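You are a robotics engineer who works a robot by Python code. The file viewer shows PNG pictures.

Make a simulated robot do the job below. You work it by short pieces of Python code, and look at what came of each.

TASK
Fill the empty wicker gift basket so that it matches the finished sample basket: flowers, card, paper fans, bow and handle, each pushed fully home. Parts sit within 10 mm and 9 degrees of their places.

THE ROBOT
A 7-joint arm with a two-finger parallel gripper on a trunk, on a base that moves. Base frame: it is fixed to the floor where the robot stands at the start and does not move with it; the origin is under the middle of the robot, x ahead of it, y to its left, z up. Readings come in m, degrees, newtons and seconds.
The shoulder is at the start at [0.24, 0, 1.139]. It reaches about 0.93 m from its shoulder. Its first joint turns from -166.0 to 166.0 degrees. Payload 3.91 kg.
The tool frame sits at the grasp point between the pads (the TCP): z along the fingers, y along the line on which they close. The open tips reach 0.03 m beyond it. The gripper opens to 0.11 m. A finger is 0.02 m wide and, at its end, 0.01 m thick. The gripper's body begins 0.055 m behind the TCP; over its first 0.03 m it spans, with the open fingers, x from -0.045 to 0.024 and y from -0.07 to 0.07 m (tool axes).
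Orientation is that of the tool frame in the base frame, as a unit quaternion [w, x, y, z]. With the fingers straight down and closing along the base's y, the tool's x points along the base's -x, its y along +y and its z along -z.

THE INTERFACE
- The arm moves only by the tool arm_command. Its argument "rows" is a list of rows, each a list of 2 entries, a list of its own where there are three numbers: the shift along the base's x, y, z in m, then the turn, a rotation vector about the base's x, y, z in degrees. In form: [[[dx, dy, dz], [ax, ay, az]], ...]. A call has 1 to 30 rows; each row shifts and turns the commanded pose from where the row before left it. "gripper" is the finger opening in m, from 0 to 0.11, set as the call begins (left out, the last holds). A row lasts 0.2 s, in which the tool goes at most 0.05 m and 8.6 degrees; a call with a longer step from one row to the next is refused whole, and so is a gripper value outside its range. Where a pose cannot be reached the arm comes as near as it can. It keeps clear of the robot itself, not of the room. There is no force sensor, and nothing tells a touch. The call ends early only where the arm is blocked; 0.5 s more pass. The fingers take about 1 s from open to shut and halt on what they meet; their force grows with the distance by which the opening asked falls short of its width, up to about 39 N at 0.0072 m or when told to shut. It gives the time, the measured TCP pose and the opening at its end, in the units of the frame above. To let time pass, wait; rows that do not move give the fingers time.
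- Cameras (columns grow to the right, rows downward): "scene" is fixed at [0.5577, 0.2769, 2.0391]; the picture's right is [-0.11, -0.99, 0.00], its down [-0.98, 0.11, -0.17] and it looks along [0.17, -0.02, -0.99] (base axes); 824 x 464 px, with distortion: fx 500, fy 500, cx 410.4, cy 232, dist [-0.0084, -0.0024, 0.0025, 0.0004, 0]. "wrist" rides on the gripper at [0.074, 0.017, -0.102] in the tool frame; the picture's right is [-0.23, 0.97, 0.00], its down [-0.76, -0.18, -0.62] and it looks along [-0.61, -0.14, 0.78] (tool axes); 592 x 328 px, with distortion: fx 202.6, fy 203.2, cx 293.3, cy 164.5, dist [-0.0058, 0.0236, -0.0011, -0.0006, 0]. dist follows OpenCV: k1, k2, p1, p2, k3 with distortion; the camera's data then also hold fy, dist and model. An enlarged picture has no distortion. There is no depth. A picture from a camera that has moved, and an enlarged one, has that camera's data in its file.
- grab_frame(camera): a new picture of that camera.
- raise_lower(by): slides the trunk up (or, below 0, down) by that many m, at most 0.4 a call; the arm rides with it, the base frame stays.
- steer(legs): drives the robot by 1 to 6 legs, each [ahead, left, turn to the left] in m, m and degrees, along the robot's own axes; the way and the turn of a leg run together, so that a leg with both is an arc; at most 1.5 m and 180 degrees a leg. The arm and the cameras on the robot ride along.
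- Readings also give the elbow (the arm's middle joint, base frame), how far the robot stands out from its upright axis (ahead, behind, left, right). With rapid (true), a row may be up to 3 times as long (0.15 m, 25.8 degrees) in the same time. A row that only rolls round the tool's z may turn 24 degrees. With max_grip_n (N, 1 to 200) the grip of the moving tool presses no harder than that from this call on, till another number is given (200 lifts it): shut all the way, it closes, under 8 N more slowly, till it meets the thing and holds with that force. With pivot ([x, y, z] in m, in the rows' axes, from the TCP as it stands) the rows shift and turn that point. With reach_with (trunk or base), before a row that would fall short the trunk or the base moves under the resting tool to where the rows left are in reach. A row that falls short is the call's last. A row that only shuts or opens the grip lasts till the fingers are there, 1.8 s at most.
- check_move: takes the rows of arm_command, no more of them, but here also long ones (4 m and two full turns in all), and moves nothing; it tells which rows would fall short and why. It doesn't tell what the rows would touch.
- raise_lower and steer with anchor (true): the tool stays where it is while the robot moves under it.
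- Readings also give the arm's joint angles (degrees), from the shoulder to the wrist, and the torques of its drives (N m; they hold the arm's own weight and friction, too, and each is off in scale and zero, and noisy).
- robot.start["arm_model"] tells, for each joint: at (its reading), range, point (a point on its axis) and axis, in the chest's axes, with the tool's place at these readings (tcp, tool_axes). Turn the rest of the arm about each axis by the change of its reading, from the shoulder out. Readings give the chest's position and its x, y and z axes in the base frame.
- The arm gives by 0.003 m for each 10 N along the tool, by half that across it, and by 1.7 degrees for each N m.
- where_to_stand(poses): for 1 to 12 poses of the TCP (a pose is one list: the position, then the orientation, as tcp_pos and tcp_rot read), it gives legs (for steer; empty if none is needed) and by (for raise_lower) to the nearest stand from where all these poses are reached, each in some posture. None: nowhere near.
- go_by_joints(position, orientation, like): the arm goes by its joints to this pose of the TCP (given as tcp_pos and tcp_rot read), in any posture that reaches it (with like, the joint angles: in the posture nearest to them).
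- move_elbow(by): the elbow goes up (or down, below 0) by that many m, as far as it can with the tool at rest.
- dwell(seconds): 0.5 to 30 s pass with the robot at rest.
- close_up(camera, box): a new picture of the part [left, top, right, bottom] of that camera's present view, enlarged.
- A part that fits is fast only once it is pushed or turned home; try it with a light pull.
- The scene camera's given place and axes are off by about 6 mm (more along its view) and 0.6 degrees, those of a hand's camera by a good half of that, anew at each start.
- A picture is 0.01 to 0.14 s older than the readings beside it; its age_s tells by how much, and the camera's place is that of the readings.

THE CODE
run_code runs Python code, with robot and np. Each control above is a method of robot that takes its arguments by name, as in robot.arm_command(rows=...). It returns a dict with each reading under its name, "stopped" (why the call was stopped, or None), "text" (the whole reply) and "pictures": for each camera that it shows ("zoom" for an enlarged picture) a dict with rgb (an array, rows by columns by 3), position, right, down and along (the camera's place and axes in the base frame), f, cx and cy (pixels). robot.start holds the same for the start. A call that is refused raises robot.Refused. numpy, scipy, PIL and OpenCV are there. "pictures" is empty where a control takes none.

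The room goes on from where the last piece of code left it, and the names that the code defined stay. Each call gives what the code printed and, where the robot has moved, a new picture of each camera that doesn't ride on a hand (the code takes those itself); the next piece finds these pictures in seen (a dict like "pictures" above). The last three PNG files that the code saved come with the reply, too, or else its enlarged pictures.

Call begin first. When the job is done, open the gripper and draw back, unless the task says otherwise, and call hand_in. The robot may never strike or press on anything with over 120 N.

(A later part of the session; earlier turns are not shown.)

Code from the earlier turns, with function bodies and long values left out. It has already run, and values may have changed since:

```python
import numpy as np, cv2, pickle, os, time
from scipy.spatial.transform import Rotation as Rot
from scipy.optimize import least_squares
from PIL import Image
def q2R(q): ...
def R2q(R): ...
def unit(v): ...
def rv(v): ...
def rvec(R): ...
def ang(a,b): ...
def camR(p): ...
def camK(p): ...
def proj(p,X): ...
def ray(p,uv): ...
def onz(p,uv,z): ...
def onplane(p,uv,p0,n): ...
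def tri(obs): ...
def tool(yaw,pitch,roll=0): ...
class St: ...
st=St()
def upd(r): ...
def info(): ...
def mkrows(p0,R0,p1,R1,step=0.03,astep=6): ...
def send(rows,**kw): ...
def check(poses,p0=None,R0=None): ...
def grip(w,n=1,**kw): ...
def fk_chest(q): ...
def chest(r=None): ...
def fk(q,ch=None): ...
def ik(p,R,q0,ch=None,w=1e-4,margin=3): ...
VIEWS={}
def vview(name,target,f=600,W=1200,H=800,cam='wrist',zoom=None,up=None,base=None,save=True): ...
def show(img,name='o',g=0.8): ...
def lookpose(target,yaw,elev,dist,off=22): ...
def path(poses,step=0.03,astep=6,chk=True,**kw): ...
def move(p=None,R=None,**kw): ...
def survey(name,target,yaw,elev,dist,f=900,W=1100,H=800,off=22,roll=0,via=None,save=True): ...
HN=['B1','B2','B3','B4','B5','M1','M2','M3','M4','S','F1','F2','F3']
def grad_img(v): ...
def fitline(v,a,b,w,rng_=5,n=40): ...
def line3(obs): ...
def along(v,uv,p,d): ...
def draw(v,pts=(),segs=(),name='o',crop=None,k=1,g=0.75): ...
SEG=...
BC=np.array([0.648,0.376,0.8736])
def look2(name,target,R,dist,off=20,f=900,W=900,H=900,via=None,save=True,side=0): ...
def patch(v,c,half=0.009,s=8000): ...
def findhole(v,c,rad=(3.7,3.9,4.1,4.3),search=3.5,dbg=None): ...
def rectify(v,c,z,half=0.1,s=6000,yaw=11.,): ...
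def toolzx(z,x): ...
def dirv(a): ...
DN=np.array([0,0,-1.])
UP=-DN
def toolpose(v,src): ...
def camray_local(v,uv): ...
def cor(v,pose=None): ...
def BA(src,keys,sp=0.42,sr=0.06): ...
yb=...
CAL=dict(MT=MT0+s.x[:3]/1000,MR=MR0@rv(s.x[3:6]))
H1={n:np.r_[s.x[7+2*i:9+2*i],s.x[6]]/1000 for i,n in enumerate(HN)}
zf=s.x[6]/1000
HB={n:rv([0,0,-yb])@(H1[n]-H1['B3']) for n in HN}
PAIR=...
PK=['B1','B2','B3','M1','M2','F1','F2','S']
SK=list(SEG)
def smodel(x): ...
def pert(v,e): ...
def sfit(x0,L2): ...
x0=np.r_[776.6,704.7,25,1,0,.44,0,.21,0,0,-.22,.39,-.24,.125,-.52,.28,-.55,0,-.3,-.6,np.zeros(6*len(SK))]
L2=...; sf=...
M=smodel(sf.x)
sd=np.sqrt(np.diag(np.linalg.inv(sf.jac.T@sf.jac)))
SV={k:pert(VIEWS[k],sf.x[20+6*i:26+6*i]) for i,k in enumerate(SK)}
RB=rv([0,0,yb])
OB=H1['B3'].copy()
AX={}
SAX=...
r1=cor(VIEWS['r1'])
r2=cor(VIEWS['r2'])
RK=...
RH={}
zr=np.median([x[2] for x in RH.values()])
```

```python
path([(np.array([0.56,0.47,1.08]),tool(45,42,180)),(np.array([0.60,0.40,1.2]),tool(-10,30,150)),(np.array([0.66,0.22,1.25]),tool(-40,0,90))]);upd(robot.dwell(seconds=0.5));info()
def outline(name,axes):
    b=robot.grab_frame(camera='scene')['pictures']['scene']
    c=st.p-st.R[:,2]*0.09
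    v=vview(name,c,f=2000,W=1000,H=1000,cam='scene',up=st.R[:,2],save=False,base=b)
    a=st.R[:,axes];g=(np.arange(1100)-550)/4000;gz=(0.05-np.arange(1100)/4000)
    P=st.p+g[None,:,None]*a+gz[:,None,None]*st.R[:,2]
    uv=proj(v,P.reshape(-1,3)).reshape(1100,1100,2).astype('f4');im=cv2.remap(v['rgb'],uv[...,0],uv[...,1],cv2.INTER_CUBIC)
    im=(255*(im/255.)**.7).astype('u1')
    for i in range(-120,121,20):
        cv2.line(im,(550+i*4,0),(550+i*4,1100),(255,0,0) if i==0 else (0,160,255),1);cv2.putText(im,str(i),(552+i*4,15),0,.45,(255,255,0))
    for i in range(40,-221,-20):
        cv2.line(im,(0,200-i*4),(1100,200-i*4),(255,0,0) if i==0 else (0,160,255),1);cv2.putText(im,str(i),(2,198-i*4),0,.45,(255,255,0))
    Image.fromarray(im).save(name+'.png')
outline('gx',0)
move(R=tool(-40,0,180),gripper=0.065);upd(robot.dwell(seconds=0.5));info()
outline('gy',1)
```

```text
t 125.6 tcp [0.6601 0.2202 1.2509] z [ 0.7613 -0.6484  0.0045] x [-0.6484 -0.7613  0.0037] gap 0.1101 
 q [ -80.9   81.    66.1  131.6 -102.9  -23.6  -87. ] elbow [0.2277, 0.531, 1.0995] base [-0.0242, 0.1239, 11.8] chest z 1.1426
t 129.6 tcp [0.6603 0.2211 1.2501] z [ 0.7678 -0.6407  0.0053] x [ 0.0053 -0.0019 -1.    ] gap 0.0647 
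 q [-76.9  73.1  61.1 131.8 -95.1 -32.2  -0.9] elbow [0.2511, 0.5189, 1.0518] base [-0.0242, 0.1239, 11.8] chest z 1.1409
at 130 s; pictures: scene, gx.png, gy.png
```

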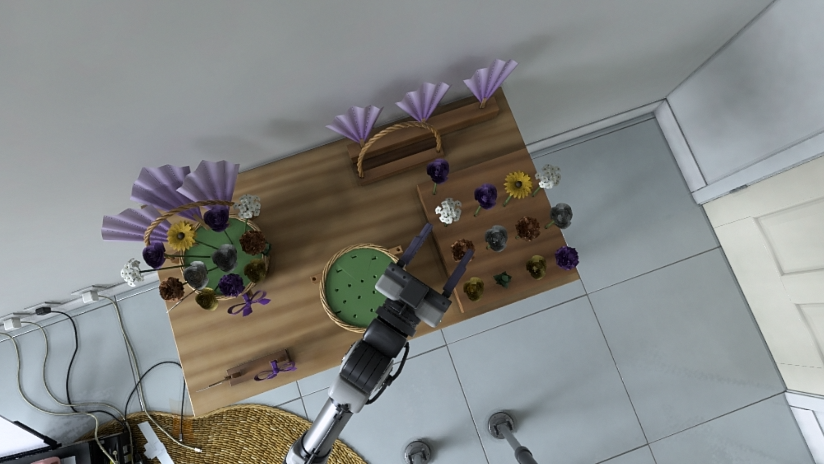

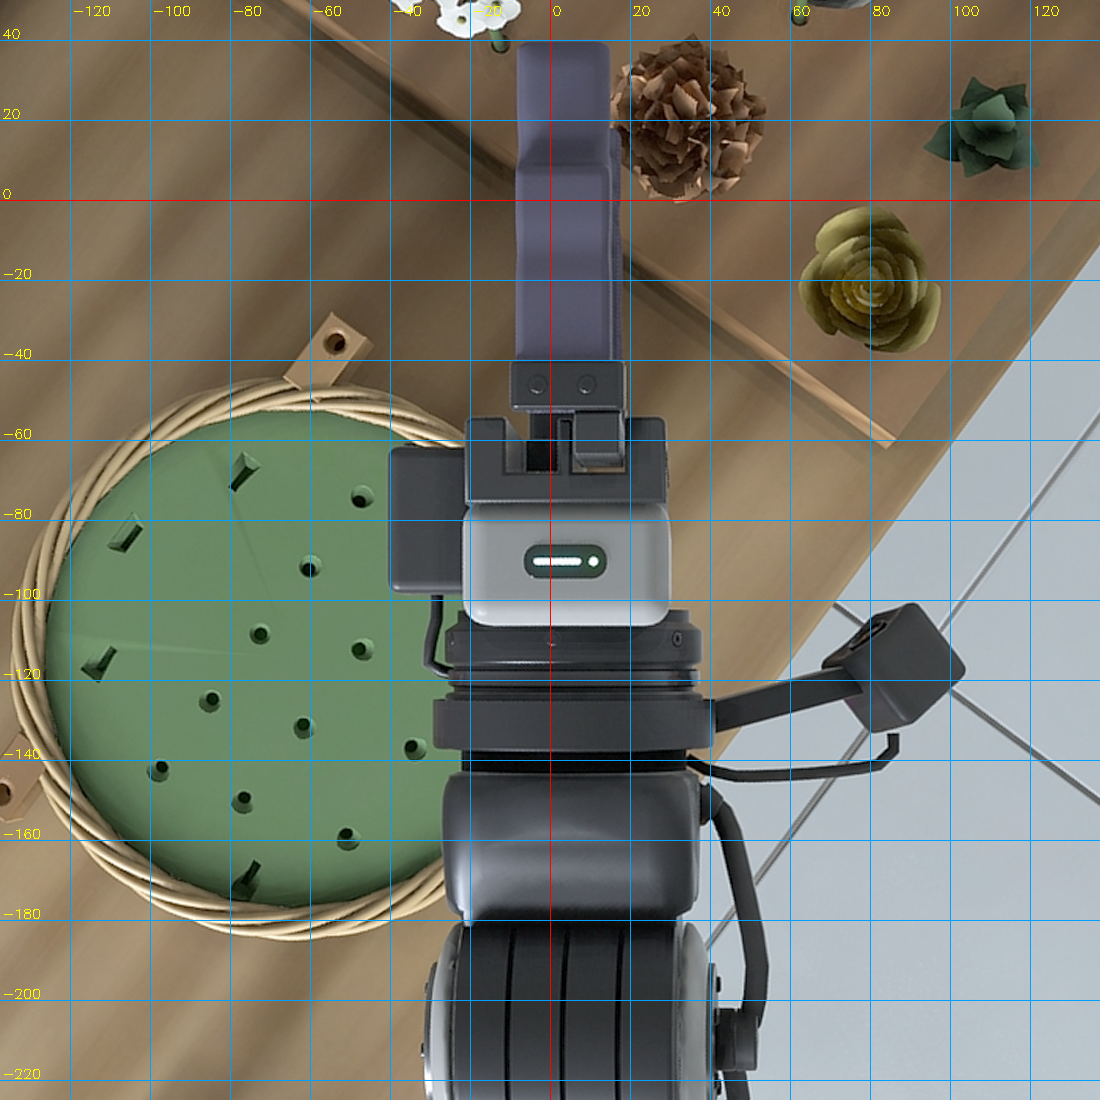

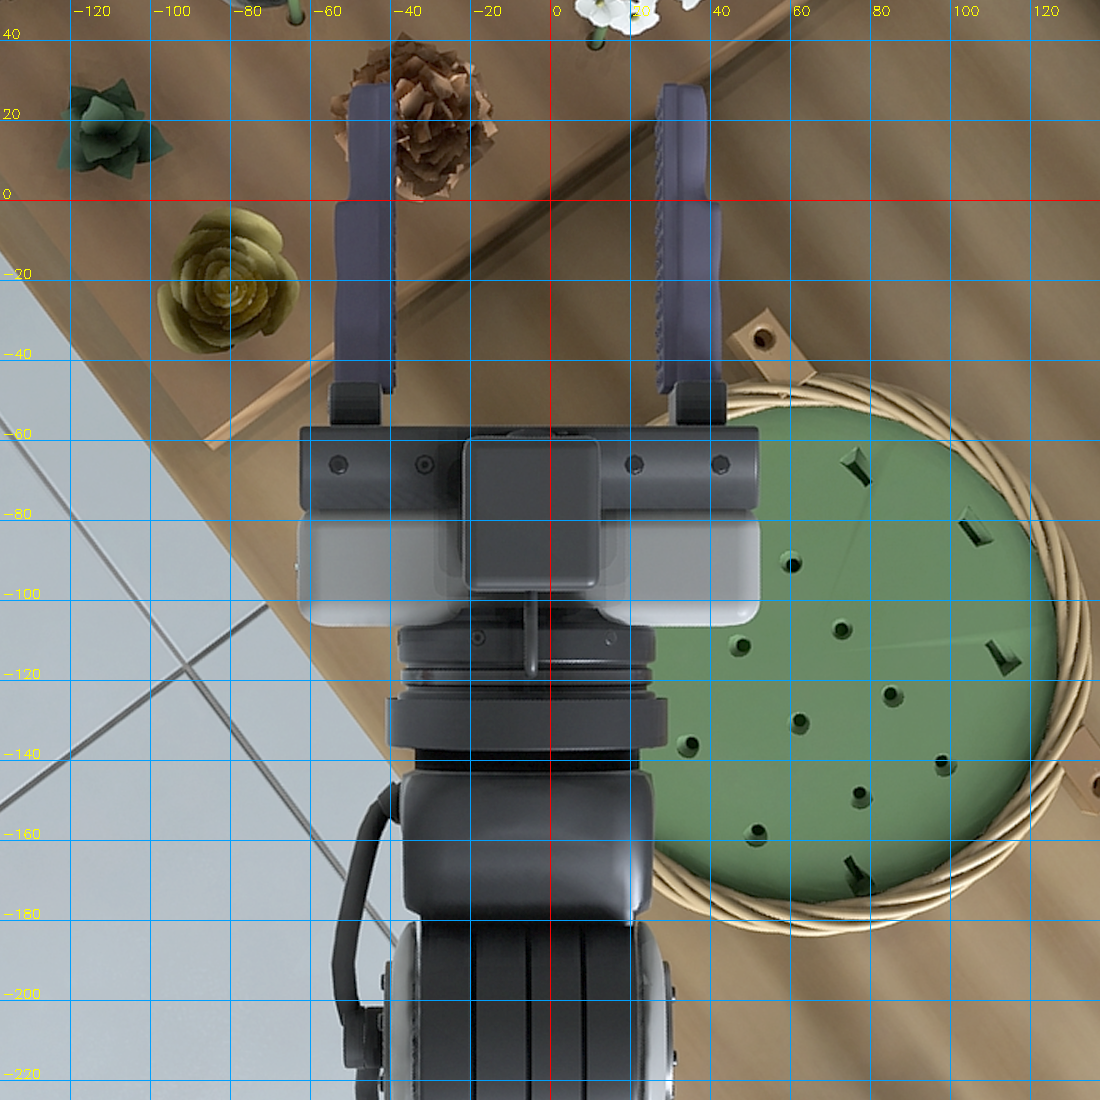

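```python
lib7=r'''
# flower data: top = height of head top above rack top; r head radius; hh head height
FL={'succ':dict(top=.046,r=.021,hh=.022),'olive1':dict(top=.077,r=.029,hh=.035),'olive2':dict(top=.077,r=.029,hh=.035),'pcarn':dict(top=.077,r=.029,hh=.033),
'brown1':dict(top=.135,r=.029,hh=.033),'brown2':dict(top=.135,r=.029,hh=.033),'grey1':dict(top=.138,r=.030,hh=.036),'grey2':dict(top=.138,r=.030,hh=.036),
'white1':dict(top=.178,r=.029,hh=.034),'white2':dict(top=.178,r=.029,hh=.034),'purp1':dict(top=.189,r=.030,hh=.035),'purp2':dict(top=.189,r=.030,hh=.035),'sun':dict(top=.193,r=.032,hh=.016)}
PLAN={'succ':'S','olive2':'F3','pcarn':'F2','olive1':'F1','brown2':'M4','grey2':'M3','grey1':'M2','brown1':'M1','white2':'B5','purp1':'B4','sun':'B3','purp2':'B2','white1':'B1'}
def flower_pts(p,d,top,r,hh):
    """spheres (x,y,z,rad) for a flower whose axis leaves the surface at p"""
    o=[np.r_[p+d*s,0.002] for s in np.arange(0,top-hh,0.008)]
    a=unit(np.cross(d,[0,1,0.01]));b=np.cross(d,a);rr=min(hh/2,0.012)
    o.append(np.r_[p+d*(top-hh/2),hh/2])
    for t in np.arange(0,6.28,0.45): o.append(np.r_[p+d*(top-hh/2)+(r-rr)*(a*np.cos(t)+b*np.sin(t)),rr])
    return np.array(o)
def boxpts(c,yaw,hx,hy,z,step=0.012):
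    g=np.array([[x,y,0] for x in np.linspace(-hx,hx,int(2*hx/step)+2) for y in np.linspace(-hy,hy,int(2*hy/step)+2)])
    P=g@rv([0,0,yaw]).T+[c[0],c[1],z];return np.c_[P,np.zeros(len(P))]
def basket_pts(o,yaw):
    c=o+dirv(yaw)*-0.0145
    return np.array([np.r_[c+dirv(a)*0.0965+[0,0,0.004],0.008] for a in range(0,360,4)]+[np.r_[c+dirv(a)*r-[0,0,0.006],0.006] for r in (0.02,0.04,0.06,0.08) for a in range(0,360,12)])
OBST={}
def gboxes(gap):
    g=gap/2
    B=[((-.0105,.0105),(g,g+.011),(0,.03)),((-.0105,.0105),(-g-.011,-g),(0,.03)),((-.013,.013),(g,g+.015),(-.055,0)),((-.013,.013),(-g-.015,-g),(-.055,0)),
       ((-.025,.025),(-.058,.058),(-.106,-.055)),((-.046,-.024),(-.018,.018),(-.098,-.056)),((-.036,.036),(-.036,.036),(-.25,-.1)),((.03,.103),(0,.037),(-.145,-.093))]
    return np.array(B)
GN=['tipA','tipB','finA','finB','body','box','wrist','cam']
def clear(p,R,gap,skip=(),held=None):
    B=gboxes(gap);best=[]
    for n,S in OBST.items():
        if n in skip: continue
        L=(S[:,:3]-p)@R
        D=np.linalg.norm(np.maximum(np.maximum(B[None,:,:,0]-L[:,None,:],L[:,None,:]-B[None,:,:,1]),0),axis=-1)-S[:,3:]
        i=np.unravel_index(D.argmin(),D.shape);b=(D[i],n,GN[i[1]])
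        if held is not None and ('h:'+n) not in skip:
            Dh=(np.linalg.norm(L[:,None,:]-held[None,:,:3],axis=-1)-S[:,3:]-held[None,:,3]).min()
            if Dh<b[0]: b=(Dh,n,'held')
        best.append(b)
    return sorted(best)
def clearpath(poses,gap,skip=(),held=None,start=None,top=3):
    p0,R0=start or (st.p,st.R);res={}
    for k,(p,R) in enumerate(poses):
        a=rvec(R@R0.T);n=max(1,int(max(np.linalg.norm(p-p0)/0.008,np.linalg.norm(a)/4)))
        for t in np.linspace(0,1,n+1)[1:]:
            for d,nm,g in clear(p0+(p-p0)*t,rv(a*t)@R0,gap,skip,held)[:top]:
                if nm not in res or d<res[nm][0]/1000: res[nm]=(round(d*1000,1),nm,g,k)
        p0,R0=np.array(p,float),R
    return [(float(a),b,c,d) for a,b,c,d in sorted(res.values())[:top]]
# commanded-pose tracking
def go(poses,step=0.03,astep=6,chk=True,**kw):
    rows=[];p0,R0=st.cp,st.cR
    for p,R in poses:
        rows+=mkrows(p0,R0,p,R,step,astep);p0,R0=np.array(p,float),R
    if chk:
        c=check(poses)
        if 'every row' not in c: raise RuntimeError(c)
    try: r=send(rows,**kw)
    except Exception:
        st.cp,st.cR=st.p.copy(),st.R.copy();raise
    st.cp,st.cR=p0,R0
    e=(st.p-p0)*1000;ea=rvec(st.R@R0.T)
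    if np.linalg.norm(e)>4 or np.linalg.norm(ea)>1: print('OFF by',e.round(1),ea.round(2))
    return r
def settle(t=0.5): return upd(robot.dwell(seconds=t))
def W(name,target,f=1100,W=600,H=600,save=False,up=None):
    """calibrated wrist view"""
    return cor(vview(name,target,f=f,W=W,H=H,save=save,up=st.R[:,0] if up is None else up))
'''
open('lib7.py','w').write(lib7);exec(lib7)
for n in FL: OBST[n]=flower_pts(RH[n],UP,**FL[n])
for n,h in PLAN.items(): OBST['s_'+h]=flower_pts(*SAX[h],FL[n]['top']+0.0145,FL[n]['r'],FL[n]['hh'])
OBST['basket']=basket_pts(OB,yb);OBST['sbasket']=basket_pts(SAX['B3'][0],25)
OBST['rack']=boxpts((RH['grey1']+RH['brown2']+RH['purp1']+RH['sun'])/4,13,0.165,0.15,zr)
st.cp,st.cR=st.p.copy(),st.R.copy()
RP=toolzx(DN,dirv(193))
ps=[(np.array([0.62,0.2,1.2]),toolzx([0.5,-0.2,-0.8],dirv(160))),(RH['succ']+[0,0,0.25],RP),(RH['succ']+[0,0,0.12],RP)]
print(clearpath(ps,0.055),check(ps))
print(clear(RH['succ']+[0,0,0.05],RP,0.055,skip=['succ'])[:4])
```

```text
[(24.4, 'olive1', 'tipA', 2), (25.7, 'olive2', 'tipB', 2), (46.7, 'succ', 'tipB', 2)] every row is in reach
[(np.float64(0.004502606614408097), 'olive1', 'finA'), (np.float64(0.0050616273152805195), 'olive2', 'finB'), (np.float64(0.009966746441992896), 'grey1', 'box'), (np.float64(0.01991824253293964), 'rack', 'tipB')]
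at 130 s; pictures: scene
```

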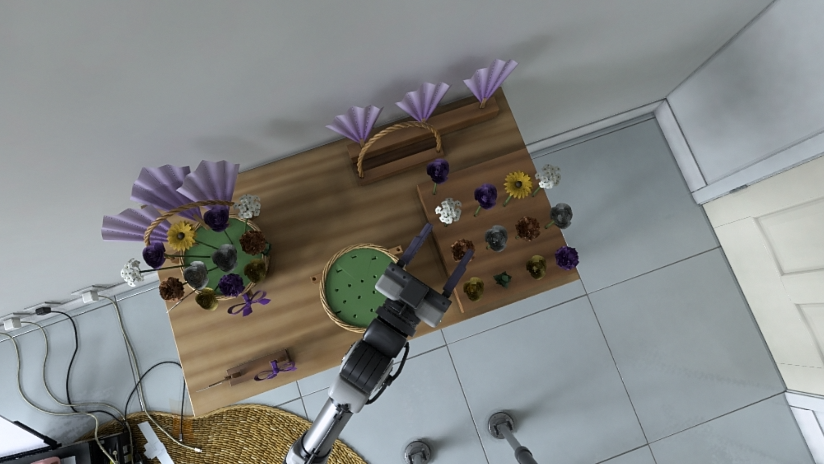

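```python
go(ps,gripper=0.05);settle();info();print((st.p-st.cp)*1000,rvec(st.R@st.cR.T))
v=W('p',RH['succ']+[0,0,0.04],f=700,W=1000,H=700,up=dirv(13))
draw(v,pts=[RH[n] for n in RH],segs=[(RH[n],RH[n]+[0,0,FL[n]['top']]) for n in RH])
print((v['tool'][0]-st.cp)*1000)
```

```text
t 135.2 tcp [0.6315 0.0567 0.9575] z [ 0.0018  0.0022 -1.    ] x [-0.974  -0.2266 -0.0022] gap 0.0501 
 q [-31.7  98.8  91.7 117.3 -96.9 -84.4 -86.4] elbow [0.4943, 0.3924, 1.1903] base [-0.0242, 0.1239, 11.8] chest z 1.1386
[ 0.4157 -1.6956  2.1206] [ 0.1269 -0.1009  0.0982]
[ 1.0308 -0.6923  2.1442]
at 135 s; pictures: scene, o.png
```

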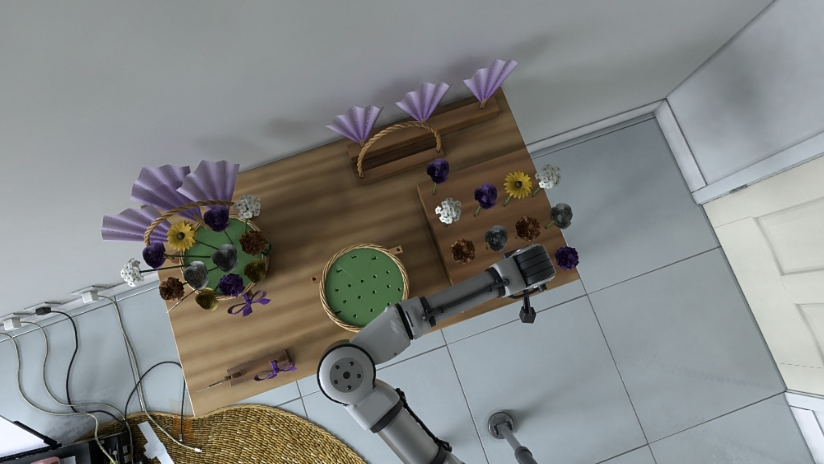

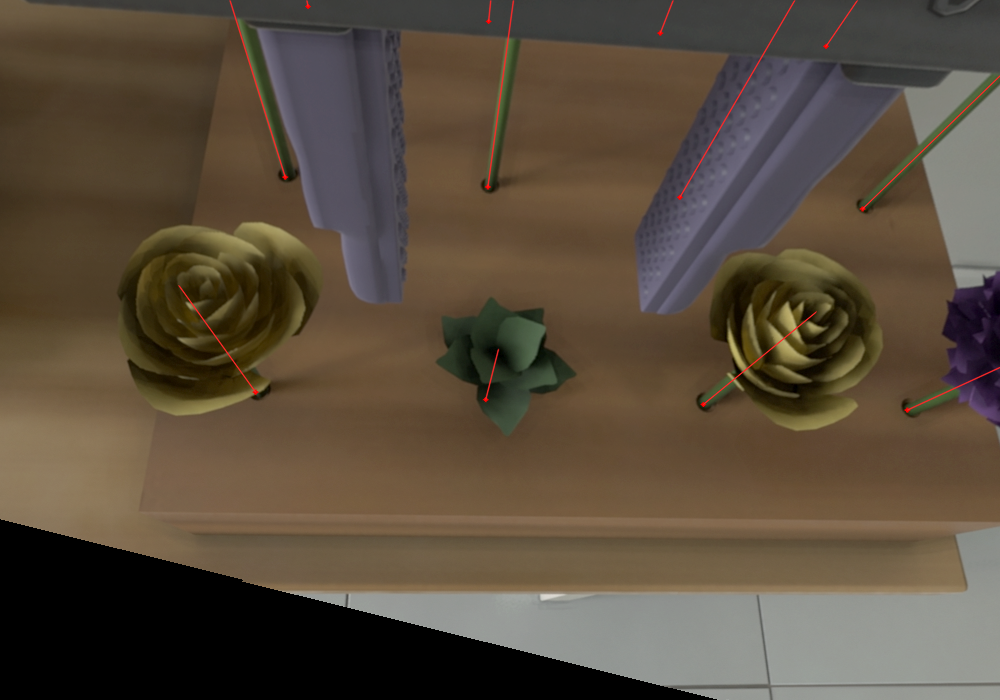

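```python
st.cp=st.cp+np.array([0.0007,-0.001,0.0015])
tg=RH['succ']+[0.0005,-0.0005,0.05]
go([(tg,RP)],step=0.012);settle();print((st.p-tg)*1000)
v1=W('p1',RH['succ']+[0,0,0.035],f=900,W=600,H=500,up=dirv(13));print((v1['tool'][0]-tg)*1000)
grip(0.0,max_grip_n=8);settle(1.0);info()
v2=W('p2',RH['succ']+[0,0,0.035],f=900,W=600,H=500,up=dirv(13))
show(np.hstack([v1['rgb'],v2['rgb']]))
```

```text
[ 0.2157  1.0044 -1.7794]
[ 0.2194  1.2782 -1.8519]
t 140.2 tcp [0.6318 0.0562 0.8842] z [ 0.0029 -0.0077 -1.    ] x [-0.9749 -0.2225 -0.0011] gap 0.0437 
 q [-30.7  94.2  99.8 117.  -89.2 -78.9 -87.2] elbow [0.4988, 0.3918, 1.1539] base [-0.0242, 0.1239, 11.8] chest z 1.1353
at 140 s; pictures: scene, o.png
```

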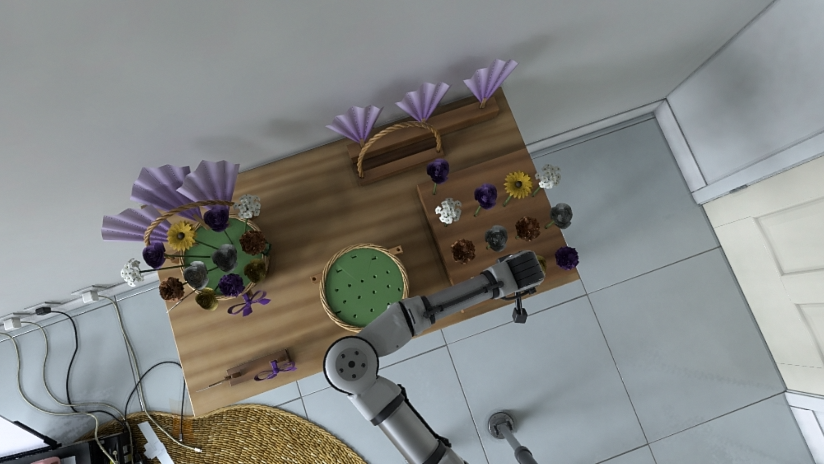

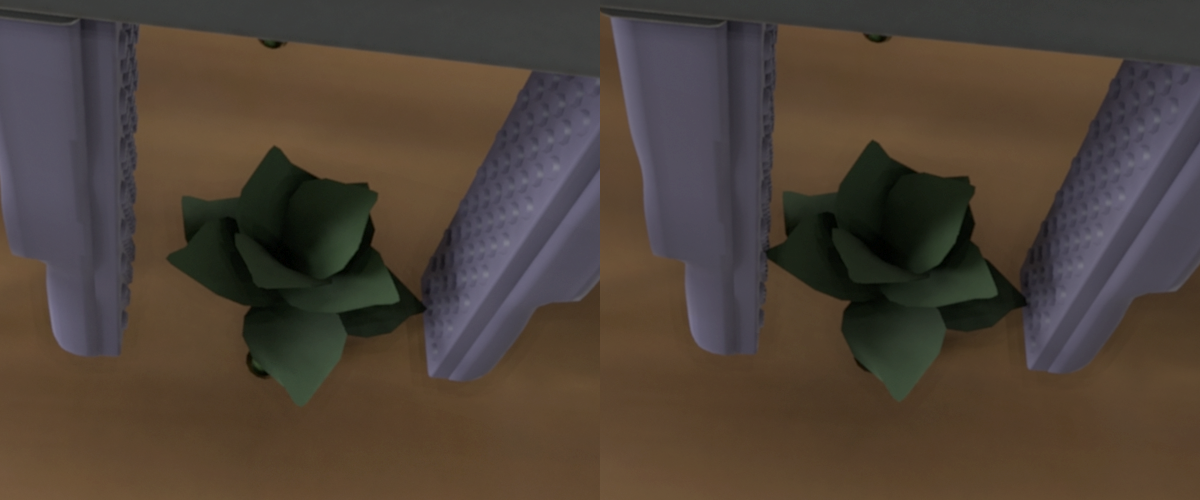

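```python
grip(0.0,max_grip_n=15);print(st.gap)
gpose=(v2['tool'][0],v2['tool'][1])
go([(tg+[0,0,0.03],RP)],step=0.005);
v1=W('p1',st.p+st.R@[0,0,0.04],f=900,W=600,H=600,up=-st.R[:,0])
go([(tg+[0,0,0.075],RP)],step=0.008);settle();info()
v2=W('p2',st.p+st.R@[0,0,0.04],f=900,W=600,H=600,up=-st.R[:,0])
show(np.hstack([draw(v,segs=[(v['tool'][0],v['tool'][0]+v['tool'][1]@[0,0,0.1])],name=None,g=1) for v in (v1,v2)]))
```

```text
0.0435
t 144.8 tcp [0.6334 0.0595 0.9617] z [ 0.0002 -0.002  -1.    ] x [-0.9745 -0.2245  0.0002] gap 0.0435 
 q [-31.7  98.6  91.2 116.9 -97.2 -85.  -85.9] elbow [0.4933, 0.3926, 1.1936] base [-0.0242, 0.1239, 11.8] chest z 1.1399
at 145 s; pictures: scene, o.png
```

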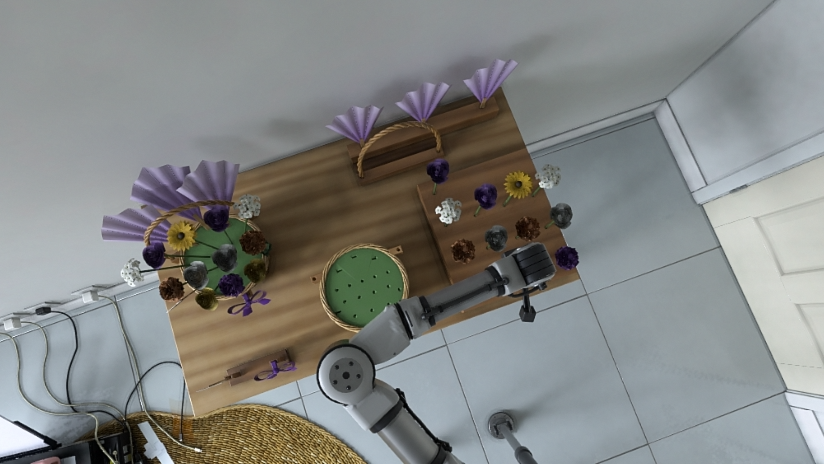

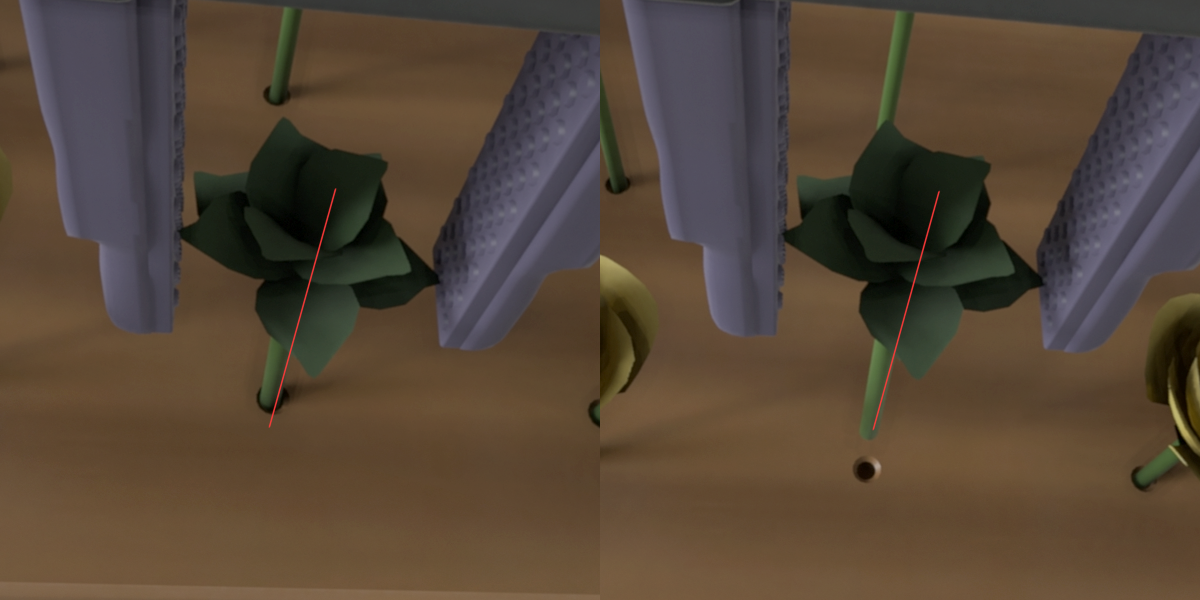

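```python
del OBST['succ']
vs_wrist=v2
ps=[(np.array([0.62,0.06,1.08]),RP),(np.array([0.62,0.2,1.16]),toolzx([0.5,-0.2,-0.8],dirv(200))),(np.array([0.62,0.26,1.2]),tool(-35,0,90))]
held=np.array([[0,0,z,0.002] for z in np.arange(0.02,0.11,0.01)])
print(clearpath(ps,0.044,held=held));go(ps,astep=5);settle();info()
sc=vview('sc_succ',st.p+st.R@[0,0,0.03],f=3000,W=800,H=800,cam='scene',up=st.R[:,2],save=False)
wv=W('p3',st.p+st.R@[0,0,0.04],f=900,W=600,H=800,up=-st.R[:,0])
show(np.hstack([sc['rgb'],draw(wv,segs=[(wv['tool'][0],wv['tool'][0]+wv['tool'][1]@[0,0,0.1])],name=None,g=1)]))
```

```text
[(33.1, 'rack', 'held', 0), (39.4, 'olive1', 'tipA', 0), (41.5, 'olive2', 'tipB', 0)]
t 151.1 tcp [0.6207 0.2613 1.1999] z [ 0.8186 -0.5744 -0.0038] x [-0.5744 -0.8186  0.0012] gap 0.0435 
 q [-81.5  52.6  56.6 138.1 -89.9 -48.5 -85.6] elbow [0.2276, 0.4675, 0.935] base [-0.0242, 0.1239, 11.8] chest z 1.1391
at 151 s; pictures: scene, o.png
```

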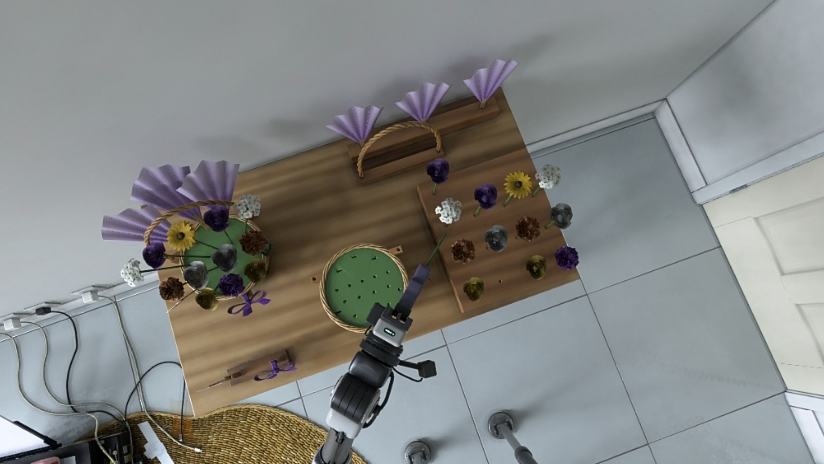

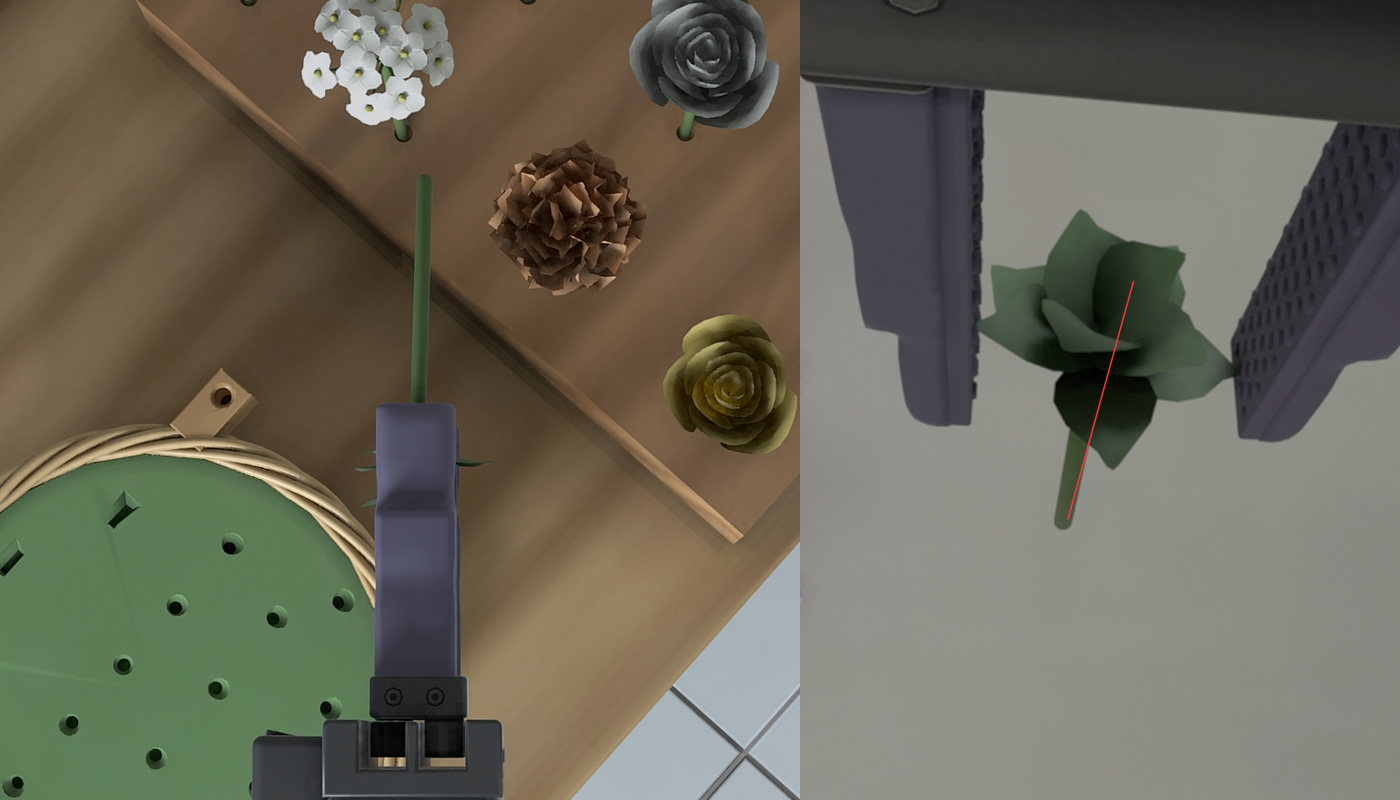

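```python
SCN=dict(t=np.zeros(3),R=np.eye(3))
def scor(v,c=None):
    c=c or SCN;w=dict(v);Rv=c['R']@camR(v);w.update(position=np.array(v['position'])+c['t'],right=Rv[:,0],down=Rv[:,1],along=Rv[:,2]);return w
sb=robot.grab_frame(camera='scene')['pictures']['scene']
z1=vview('sc_b',BC,f=3000,W=700,H=700,cam='scene',up=dirv(13),save=False,base=sb)
z2=vview('sc_s',SAX['B3'][0]+[0,0,0.15],f=2500,W=800,H=700,cam='scene',up=dirv(13),save=False,base=sb)
z3=vview('sc_r',RH['purp1']+[0,-0.02,0.1],f=2000,W=700,H=700,cam='scene',up=dirv(13),save=False,base=sb)
draw(z1,pts=[H1[n] for n in HN],name='o1')
draw(z2,pts=[SAX['B3'][0],SAX['B3'][0]+[0,0,0.207]],name='o2')
draw(z3,pts=[RH[n] for n in RH],name='o3')
```

```text
at 151 s; pictures: o1.png, o2.png, o3.png
```

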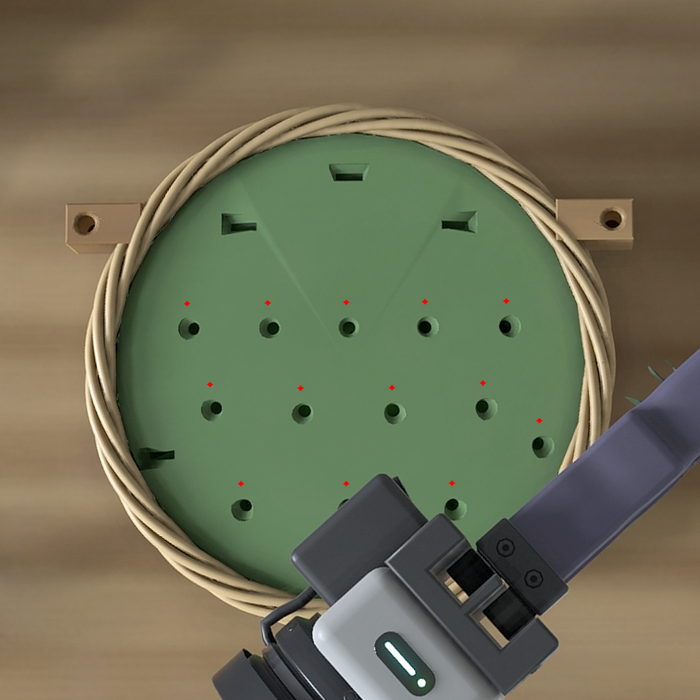

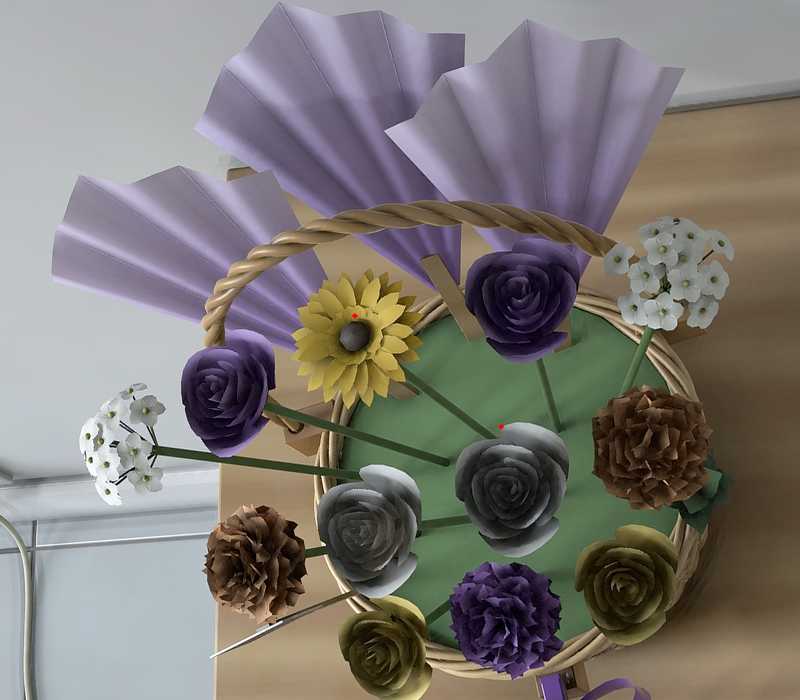

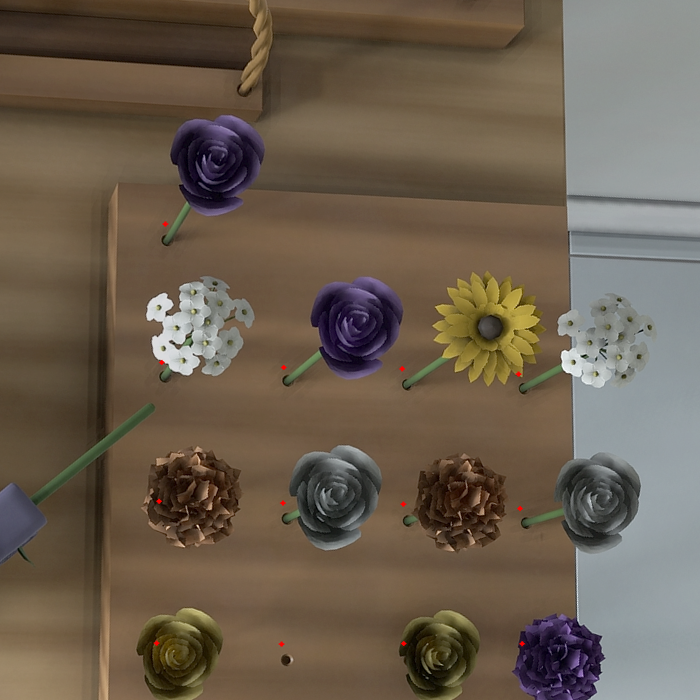

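```python
# regularise rack grid
ij={'olive1':(0,0),'succ':(0,1),'olive2':(0,2),'pcarn':(0,3),'brown1':(1,0),'grey1':(1,1),'brown2':(1,2),'grey2':(1,3),'white1':(2,0),'purp1':(2,1),'sun':(2,2),'white2':(2,3),'purp2':(3,0)}
A=np.array([[1,*ij[n]] for n in ij]);G=np.linalg.lstsq(A,np.array([RH[n][:2] for n in ij]),rcond=None)[0];print(G,np.linalg.norm(G[1:],axis=1),np.degrees(np.arctan2(G[1,1],G[1,0])),np.degrees(np.arctan2(G[2,0],-G[2,1])))
for n in ij: RH[n]=np.r_[np.array([1,*ij[n]])@G,zr]
cs=[]
off=np.r_[dirv(13)[:2]*-0.0098,0]+dirv(-77)*0.0007
for n in HN:
    uv,scr,_=findhole(z1,H1[n]+off,search=2)
    if scr>0.5: cs.append((z1,uv,H1[n],0.2))
for n,uv in dict(purp2=(166,240),white1=(165,377),purp1=(287,382),sun=(406,385),white2=(523,389),grey1=(287,519),brown2=(408,521),grey2=(525,523),succ=(287,660)).items(): cs.append((z3,uv,RH[n],0.6))
cs.append((z2,(356,337),SAX['B3'][0]+[0,0,0.203],0.8))
cs.append((z2,(154,451),SAX['B1'][0]+SAX['B1'][1]*0.158,1.0))
cs.append((z2,(558,431),SAX['B4'][0],0.8));cs.append((z2,(446,462),SAX['B2'][0],0.8))
tp,tR=wv['tool']
cs.append((sc,(416,404),tp+tR@[0,0.026*np.sign(tR[2,1]),0.03],0.5))
def f(x):
    c=dict(t=x[:3]/1000,R=rv(x[3:]));r=list(x[:3]/8)+list(x[3:]/0.7)
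    for v,uv,X,sg in cs: r+=list((onz(scor(v,c),uv,X[2])-X)[:2]*1000/sg)
    return np.array(r)
s=least_squares(f,np.zeros(6),loss='soft_l1');print(s.x,s.fun[6:].reshape(-1,2).round(1).T)
SCN=dict(t=s.x[:3]/1000,R=rv(s.x[3:]))
scc=scor(sc)
a=fitline(scc,(419,398),(424,185),15.5,3);b=fitline(wv,(275,440),(264,515),19,3);print(a,b)
T=lambda X:(tR.T@(np.array(X)-tp))
n1=unit(np.cross(ray(scc,a[0]),ray(scc,a[1])));n2=unit(np.cross(ray(wv,b[0]),ray(wv,b[1])));d=unit(np.cross(n1,n2));print('dir',tR.T@d)
X,res=tri([(scc,(424.5,182)),(wv,(263.3,521))]);print('tip ball centre',T(X)*1000,res)
print('grasp pose',gpose[0]-RH['succ'])
```

```text
[[ 0.6141  0.1323]
 [ 0.0831  0.019 ]
 [ 0.0172 -0.0741]] [0.0853 0.0761] 12.872492319435562 13.087044964184688
[ 0.2804 -0.4292 -6.5972  0.2026 -0.4718 -0.0468] [[ 0.1 -0.2 -0.4  0.3  0.1  0.  -0.2  0.3  0.2 -0.2  0.9  0.3  0.3 -1.2 -0.7 -1.   0.2  0.1 -0.3  1.  -0.8 -0.9 -1.9  0.1  0.1]
 [ 0.1  0.7  0.7 -0.3 -0.3  0.2  0.4  0.1 -0.3 -0.4  0.1  0.5 -0.7 -0.2  0.6 -0.  -0.6 -0.6  0.2 -1.1  0.1  0.1 -0.6 -0.5 -0.3]]
(array([418.5001, 397.9883]), array([423.7501, 184.9941]), np.float32(1.1684761), 15.5) (array([277.9682, 440.4353]), array([263.5053, 514.9274]), np.float32(1.2134714), 19)
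dir [ 0.026  -0.0184  0.9995]
tip ball centre [ 1.7648  1.2843 96.3346] [0.1132 0.1132]
grasp pose [ 0.0006 -0.0014  0.0493]
at 151 s; pictures: none, as the robot has not moved
```

```python
lib8=r'''
def rot_between(a,b):
    a=unit(a);b=unit(b);c=np.cross(a,b);s=np.linalg.norm(c)
    return np.eye(3) if s<1e-9 else Rot.from_rotvec(c/s*np.arctan2(s,a@b)).as_matrix()
class Job: pass
J=Job()
def ins_pose(h,ax=None):
    """tool pose that puts the held tip h above the mouth, on the axis"""
    p,d=ax or J.ax
    R=toolzx(-d,dirv(J.head));R=rot_between(R@J.dir,-d)@R
    return p+d*h-R@J.tip,R
FILLED=set()
def pnp(v,names=None,search=3.0,dbg=None):
    p0,R0=v['tool'];obs=[]
    for n in names or [n for n in HN if n not in FILLED]:
        uv=proj(v,H1[n]);H_,W_=v['rgb'].shape[:2]
        if not(15<uv[0]<W_-15 and 15<uv[1]<H_-15): continue
        uv,sc,_=findhole(v,H1[n],search=search)
        if sc>0.56: obs.append((n,R0.T@ray(v,uv)))
    if not obs: return p0,R0,0,0
    D=np.array([o[1] for o in obs]);X=np.array([H1[o[0]] for o in obs])
    def f(e):
        p=p0+e[:3]/1000;R=rv(e[3:])@R0;C=p+R@CAL['MT'];Dw=D@R.T;Q=C+Dw*((zf-C[2])/Dw[:,2:])
        return np.r_[((Q-X)[:,:2]*1000/0.1).ravel(),e[:3]/[0.7,0.7,0.5],e[3:]/0.05]
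    s=least_squares(f,np.zeros(6),loss='soft_l1')
    st.pnp_e=s.x
    return p0+s.x[:3]/1000,rv(s.x[3:])@R0,len(obs),float(np.median(abs(s.fun[:-6]))*0.1)
def measure(name='m',f=900,size=700):
    tgt=J.ax[0]*0.6+0.4*(OB-dirv(yb)*0.02)
    v0=vview(name,tgt,f=f,W=size,H=size,save=False,up=-st.R[:,0])
    v=cor(v0);p,R,n,rs=pnp(v);v=cor(v0,(p,R))
    tip=p+R@J.tip;o,d=J.ax;h=(tip-o)@d;lat=tip-o-d*h
    J.m=dict(p=p,R=R,h=h,lat=lat,v=v,ang=rvec(rot_between(R@J.dir,-d)))
    print('holes %d res %.2f shift %s | h %.1f lat(tool) %s ang %.2f | lag %.1f gap %.1f'%(n,rs,st.pnp_e[:3].round(1) if n else '-',h*1000,(R.T@lat*1000)[:2].round(1),np.linalg.norm(J.m['ang']),(p-st.cp)@d*1000,st.gap*1000))
    return v
def tipview(v=None,k=3,half=70,center=None):
    v=v or J.m['v'];p,R=v['tool'];tip=p+R@J.tip;o,d=J.ax;c=proj(v,o+d*0.004 if center is None else center)
    H_,W_=v['rgb'].shape[:2];c=np.clip(c,half,[W_-half,H_-half])
    return draw(v,pts=[tip,o],segs=[(tip-R@J.dir*0.015,tip-R@J.dir*0.06)],crop=[c[0]-half,c[1]-half,c[0]-half+2*half,c[1]-half+2*half],k=k,name=None,g=0.6)[:2*half*k-k,:2*half*k-k]
def advance(h,corr=True,step=0.004,gain=1.0):
    """move the commanded pose so the tip comes to height h, taking out the last measured lateral and angular error"""
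    m=J.m;o,d=J.ax
    dR=rv(m['ang']*gain) if corr else np.eye(3)
    ctip=st.cp+st.cR@J.tip+d*(h-m['h'])-(m['lat']*gain if corr else 0)
    R=dR@st.cR
    go([(ctip-R@J.tip,R)],step=step,chk=False);settle()
'''
open('lib8.py','w').write(lib8);exec(lib8)
J.name='succ';J.ax=AX['S'];J.head=103;J.tip=T(X);J.dir=tR.T@d*np.sign((tR.T@d)[2])
ps=[(np.array([0.62,0.27,1.15]),toolzx([0.5,-0.2,-0.8],dirv(190))),ins_pose(0.07),ins_pose(0.025)]
print(clearpath(ps,0.044,held=held),clearpath([ins_pose(-0.035)],0.05,start=ps[-1]))
go(ps,astep=5);settle();info()
v=measure();draw(v,pts=[H1[n] for n in HN]+[v['tool'][0]+v['tool'][1]@J.tip])
```

```text
[(3.5, 'basket', 'held', 2), (61.1, 'brown1', 'box', 2), (84.5, 'olive1', 'finB', 2)] [(10.8, 'basket', 'tipB', 0), (45.5, 'brown1', 'box', 0), (58.4, 'olive1', 'box', 0)]
t 160.1 tcp [0.6129 0.241  0.9731] z [ 0.1946  0.4791 -0.8559] x [-0.3325  0.8532  0.4019] gap 0.0435 
 q [-48.5 105.1  95.2 131.  -77.3 -99.5   3.3] elbow [0.416, 0.4559, 1.2318] base [-0.0242, 0.1239, 11.8] chest z 1.1376
holes 7 res 0.03 shift [0.4 0.1 0.6] | h 25.2 lat(tool) [2.  0.5] ang 0.17 | lag 0.2 gap 43.5
at 160 s; pictures: scene, o.png
```

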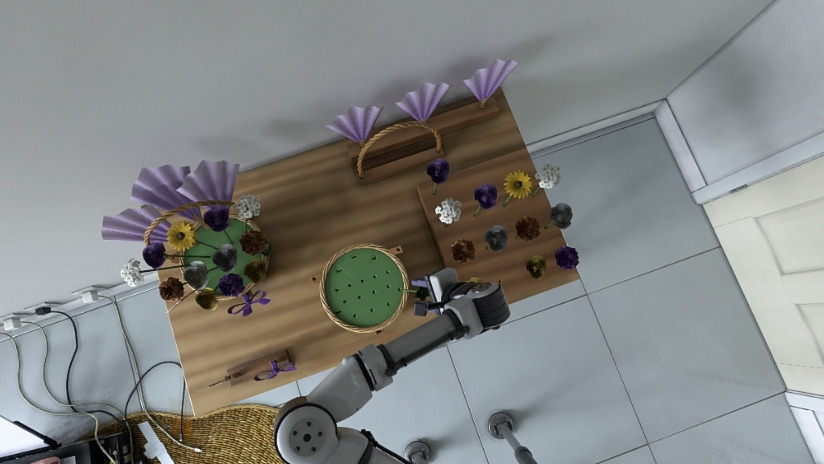

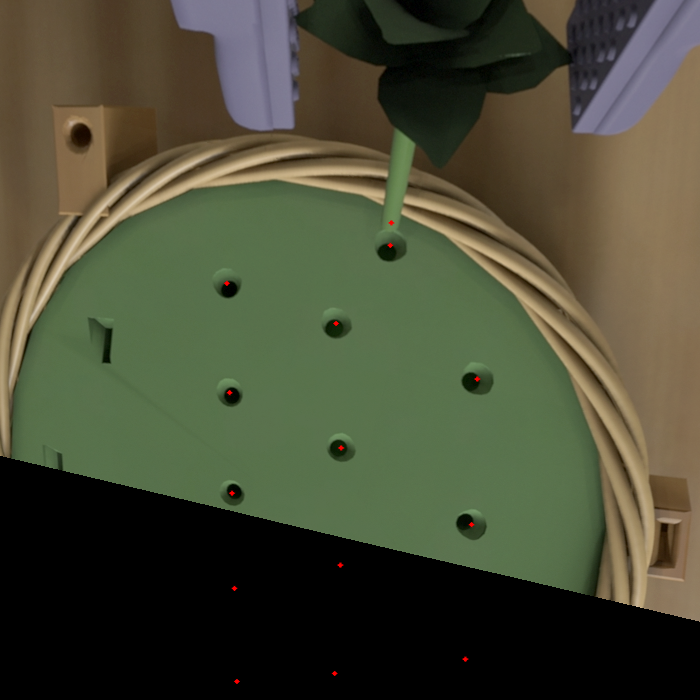

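```python
ims=[]
for h in (0.013,0.005):
    advance(h);measure();ims.append(tipview())
show(np.hstack(ims),g=1)
```

```text
OFF by [2.6 2.5 2.4] [-0.16  0.28  0.17]
holes 7 res 0.03 shift [-0.5 -0.6 -0.2] | h 13.7 lat(tool) [-0.7  0.9] ang 0.16 | lag 0.9 gap 43.5
OFF by [2.1 4.2 0.9] [-0.12  0.35  0.23]
holes 7 res 0.03 shift [-0.1 -0.8  0.4] | h 3.5 lat(tool) [0.8 0.6] ang 0.19 | lag -0.6 gap 43.5
at 163 s; pictures: scene, o.png
```

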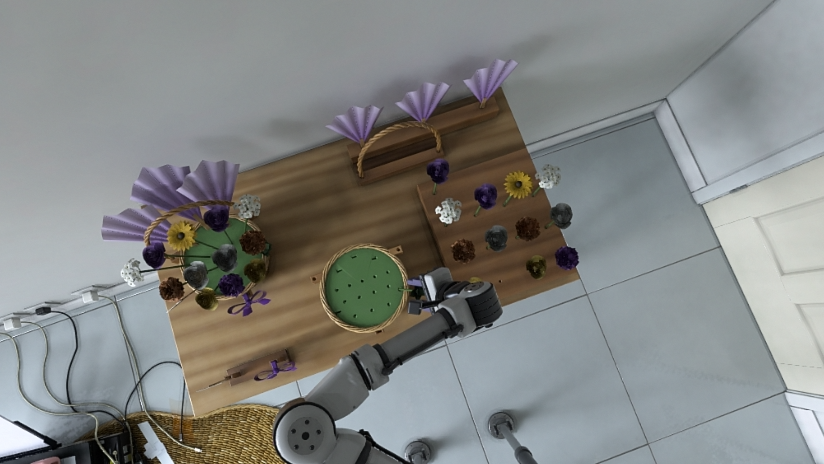

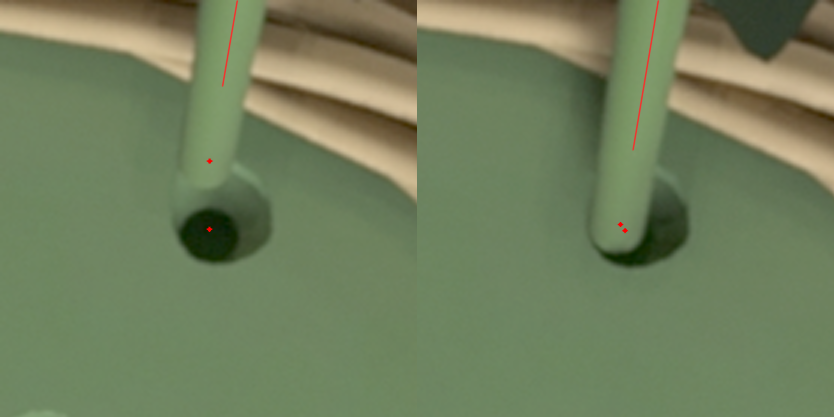

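```python
def headview(name='hv'):
    v=W(name,st.p+st.R@[0,0,0.035],f=700,W=420,H=420,up=-st.R[:,0]);p,R=v['tool']
    return draw(v,pts=[p+R@[0,0,0.012]],segs=[(p+R@(J.tip-J.dir*0.06),p+R@J.tip)],name=None,g=0.6)[:417,:417]
ims=[];hv=[]
for h in (-0.006,-0.018,-0.028):
    advance(h,gain=0.7);measure();ims.append(tipview());hv.append(headview());print(st.tq)
show(np.vstack([np.hstack(ims),np.hstack(hv)]),g=1)
```

```text
holes 7 res 0.01 shift [ 0.2 -0.4  0. ] | h -5.4 lat(tool) [ 0.1 -0. ] ang 0.21 | lag 0.0 gap 43.5
[ 0.32 12.49 -7.92 -1.83  0.57 -0.34 -0.04]
holes 7 res 0.03 shift [-0.7 -0.  -0. ] | h -18.2 lat(tool) [ 0.1 -0.2] ang 0.32 | lag -0.1 gap 43.5
[-0.32 12.63 -8.3  -1.    0.37 -0.42 -0.03]
holes 7 res 0.03 shift [-0.4 -0.4 -0.1] | h -28.3 lat(tool) [-0.1 -0.8] ang 0.09 | lag -0.4 gap 43.1
[ 0.   12.8  -8.04 -0.87  0.36 -0.39 -0.05]
at 168 s; pictures: scene, o.png
```

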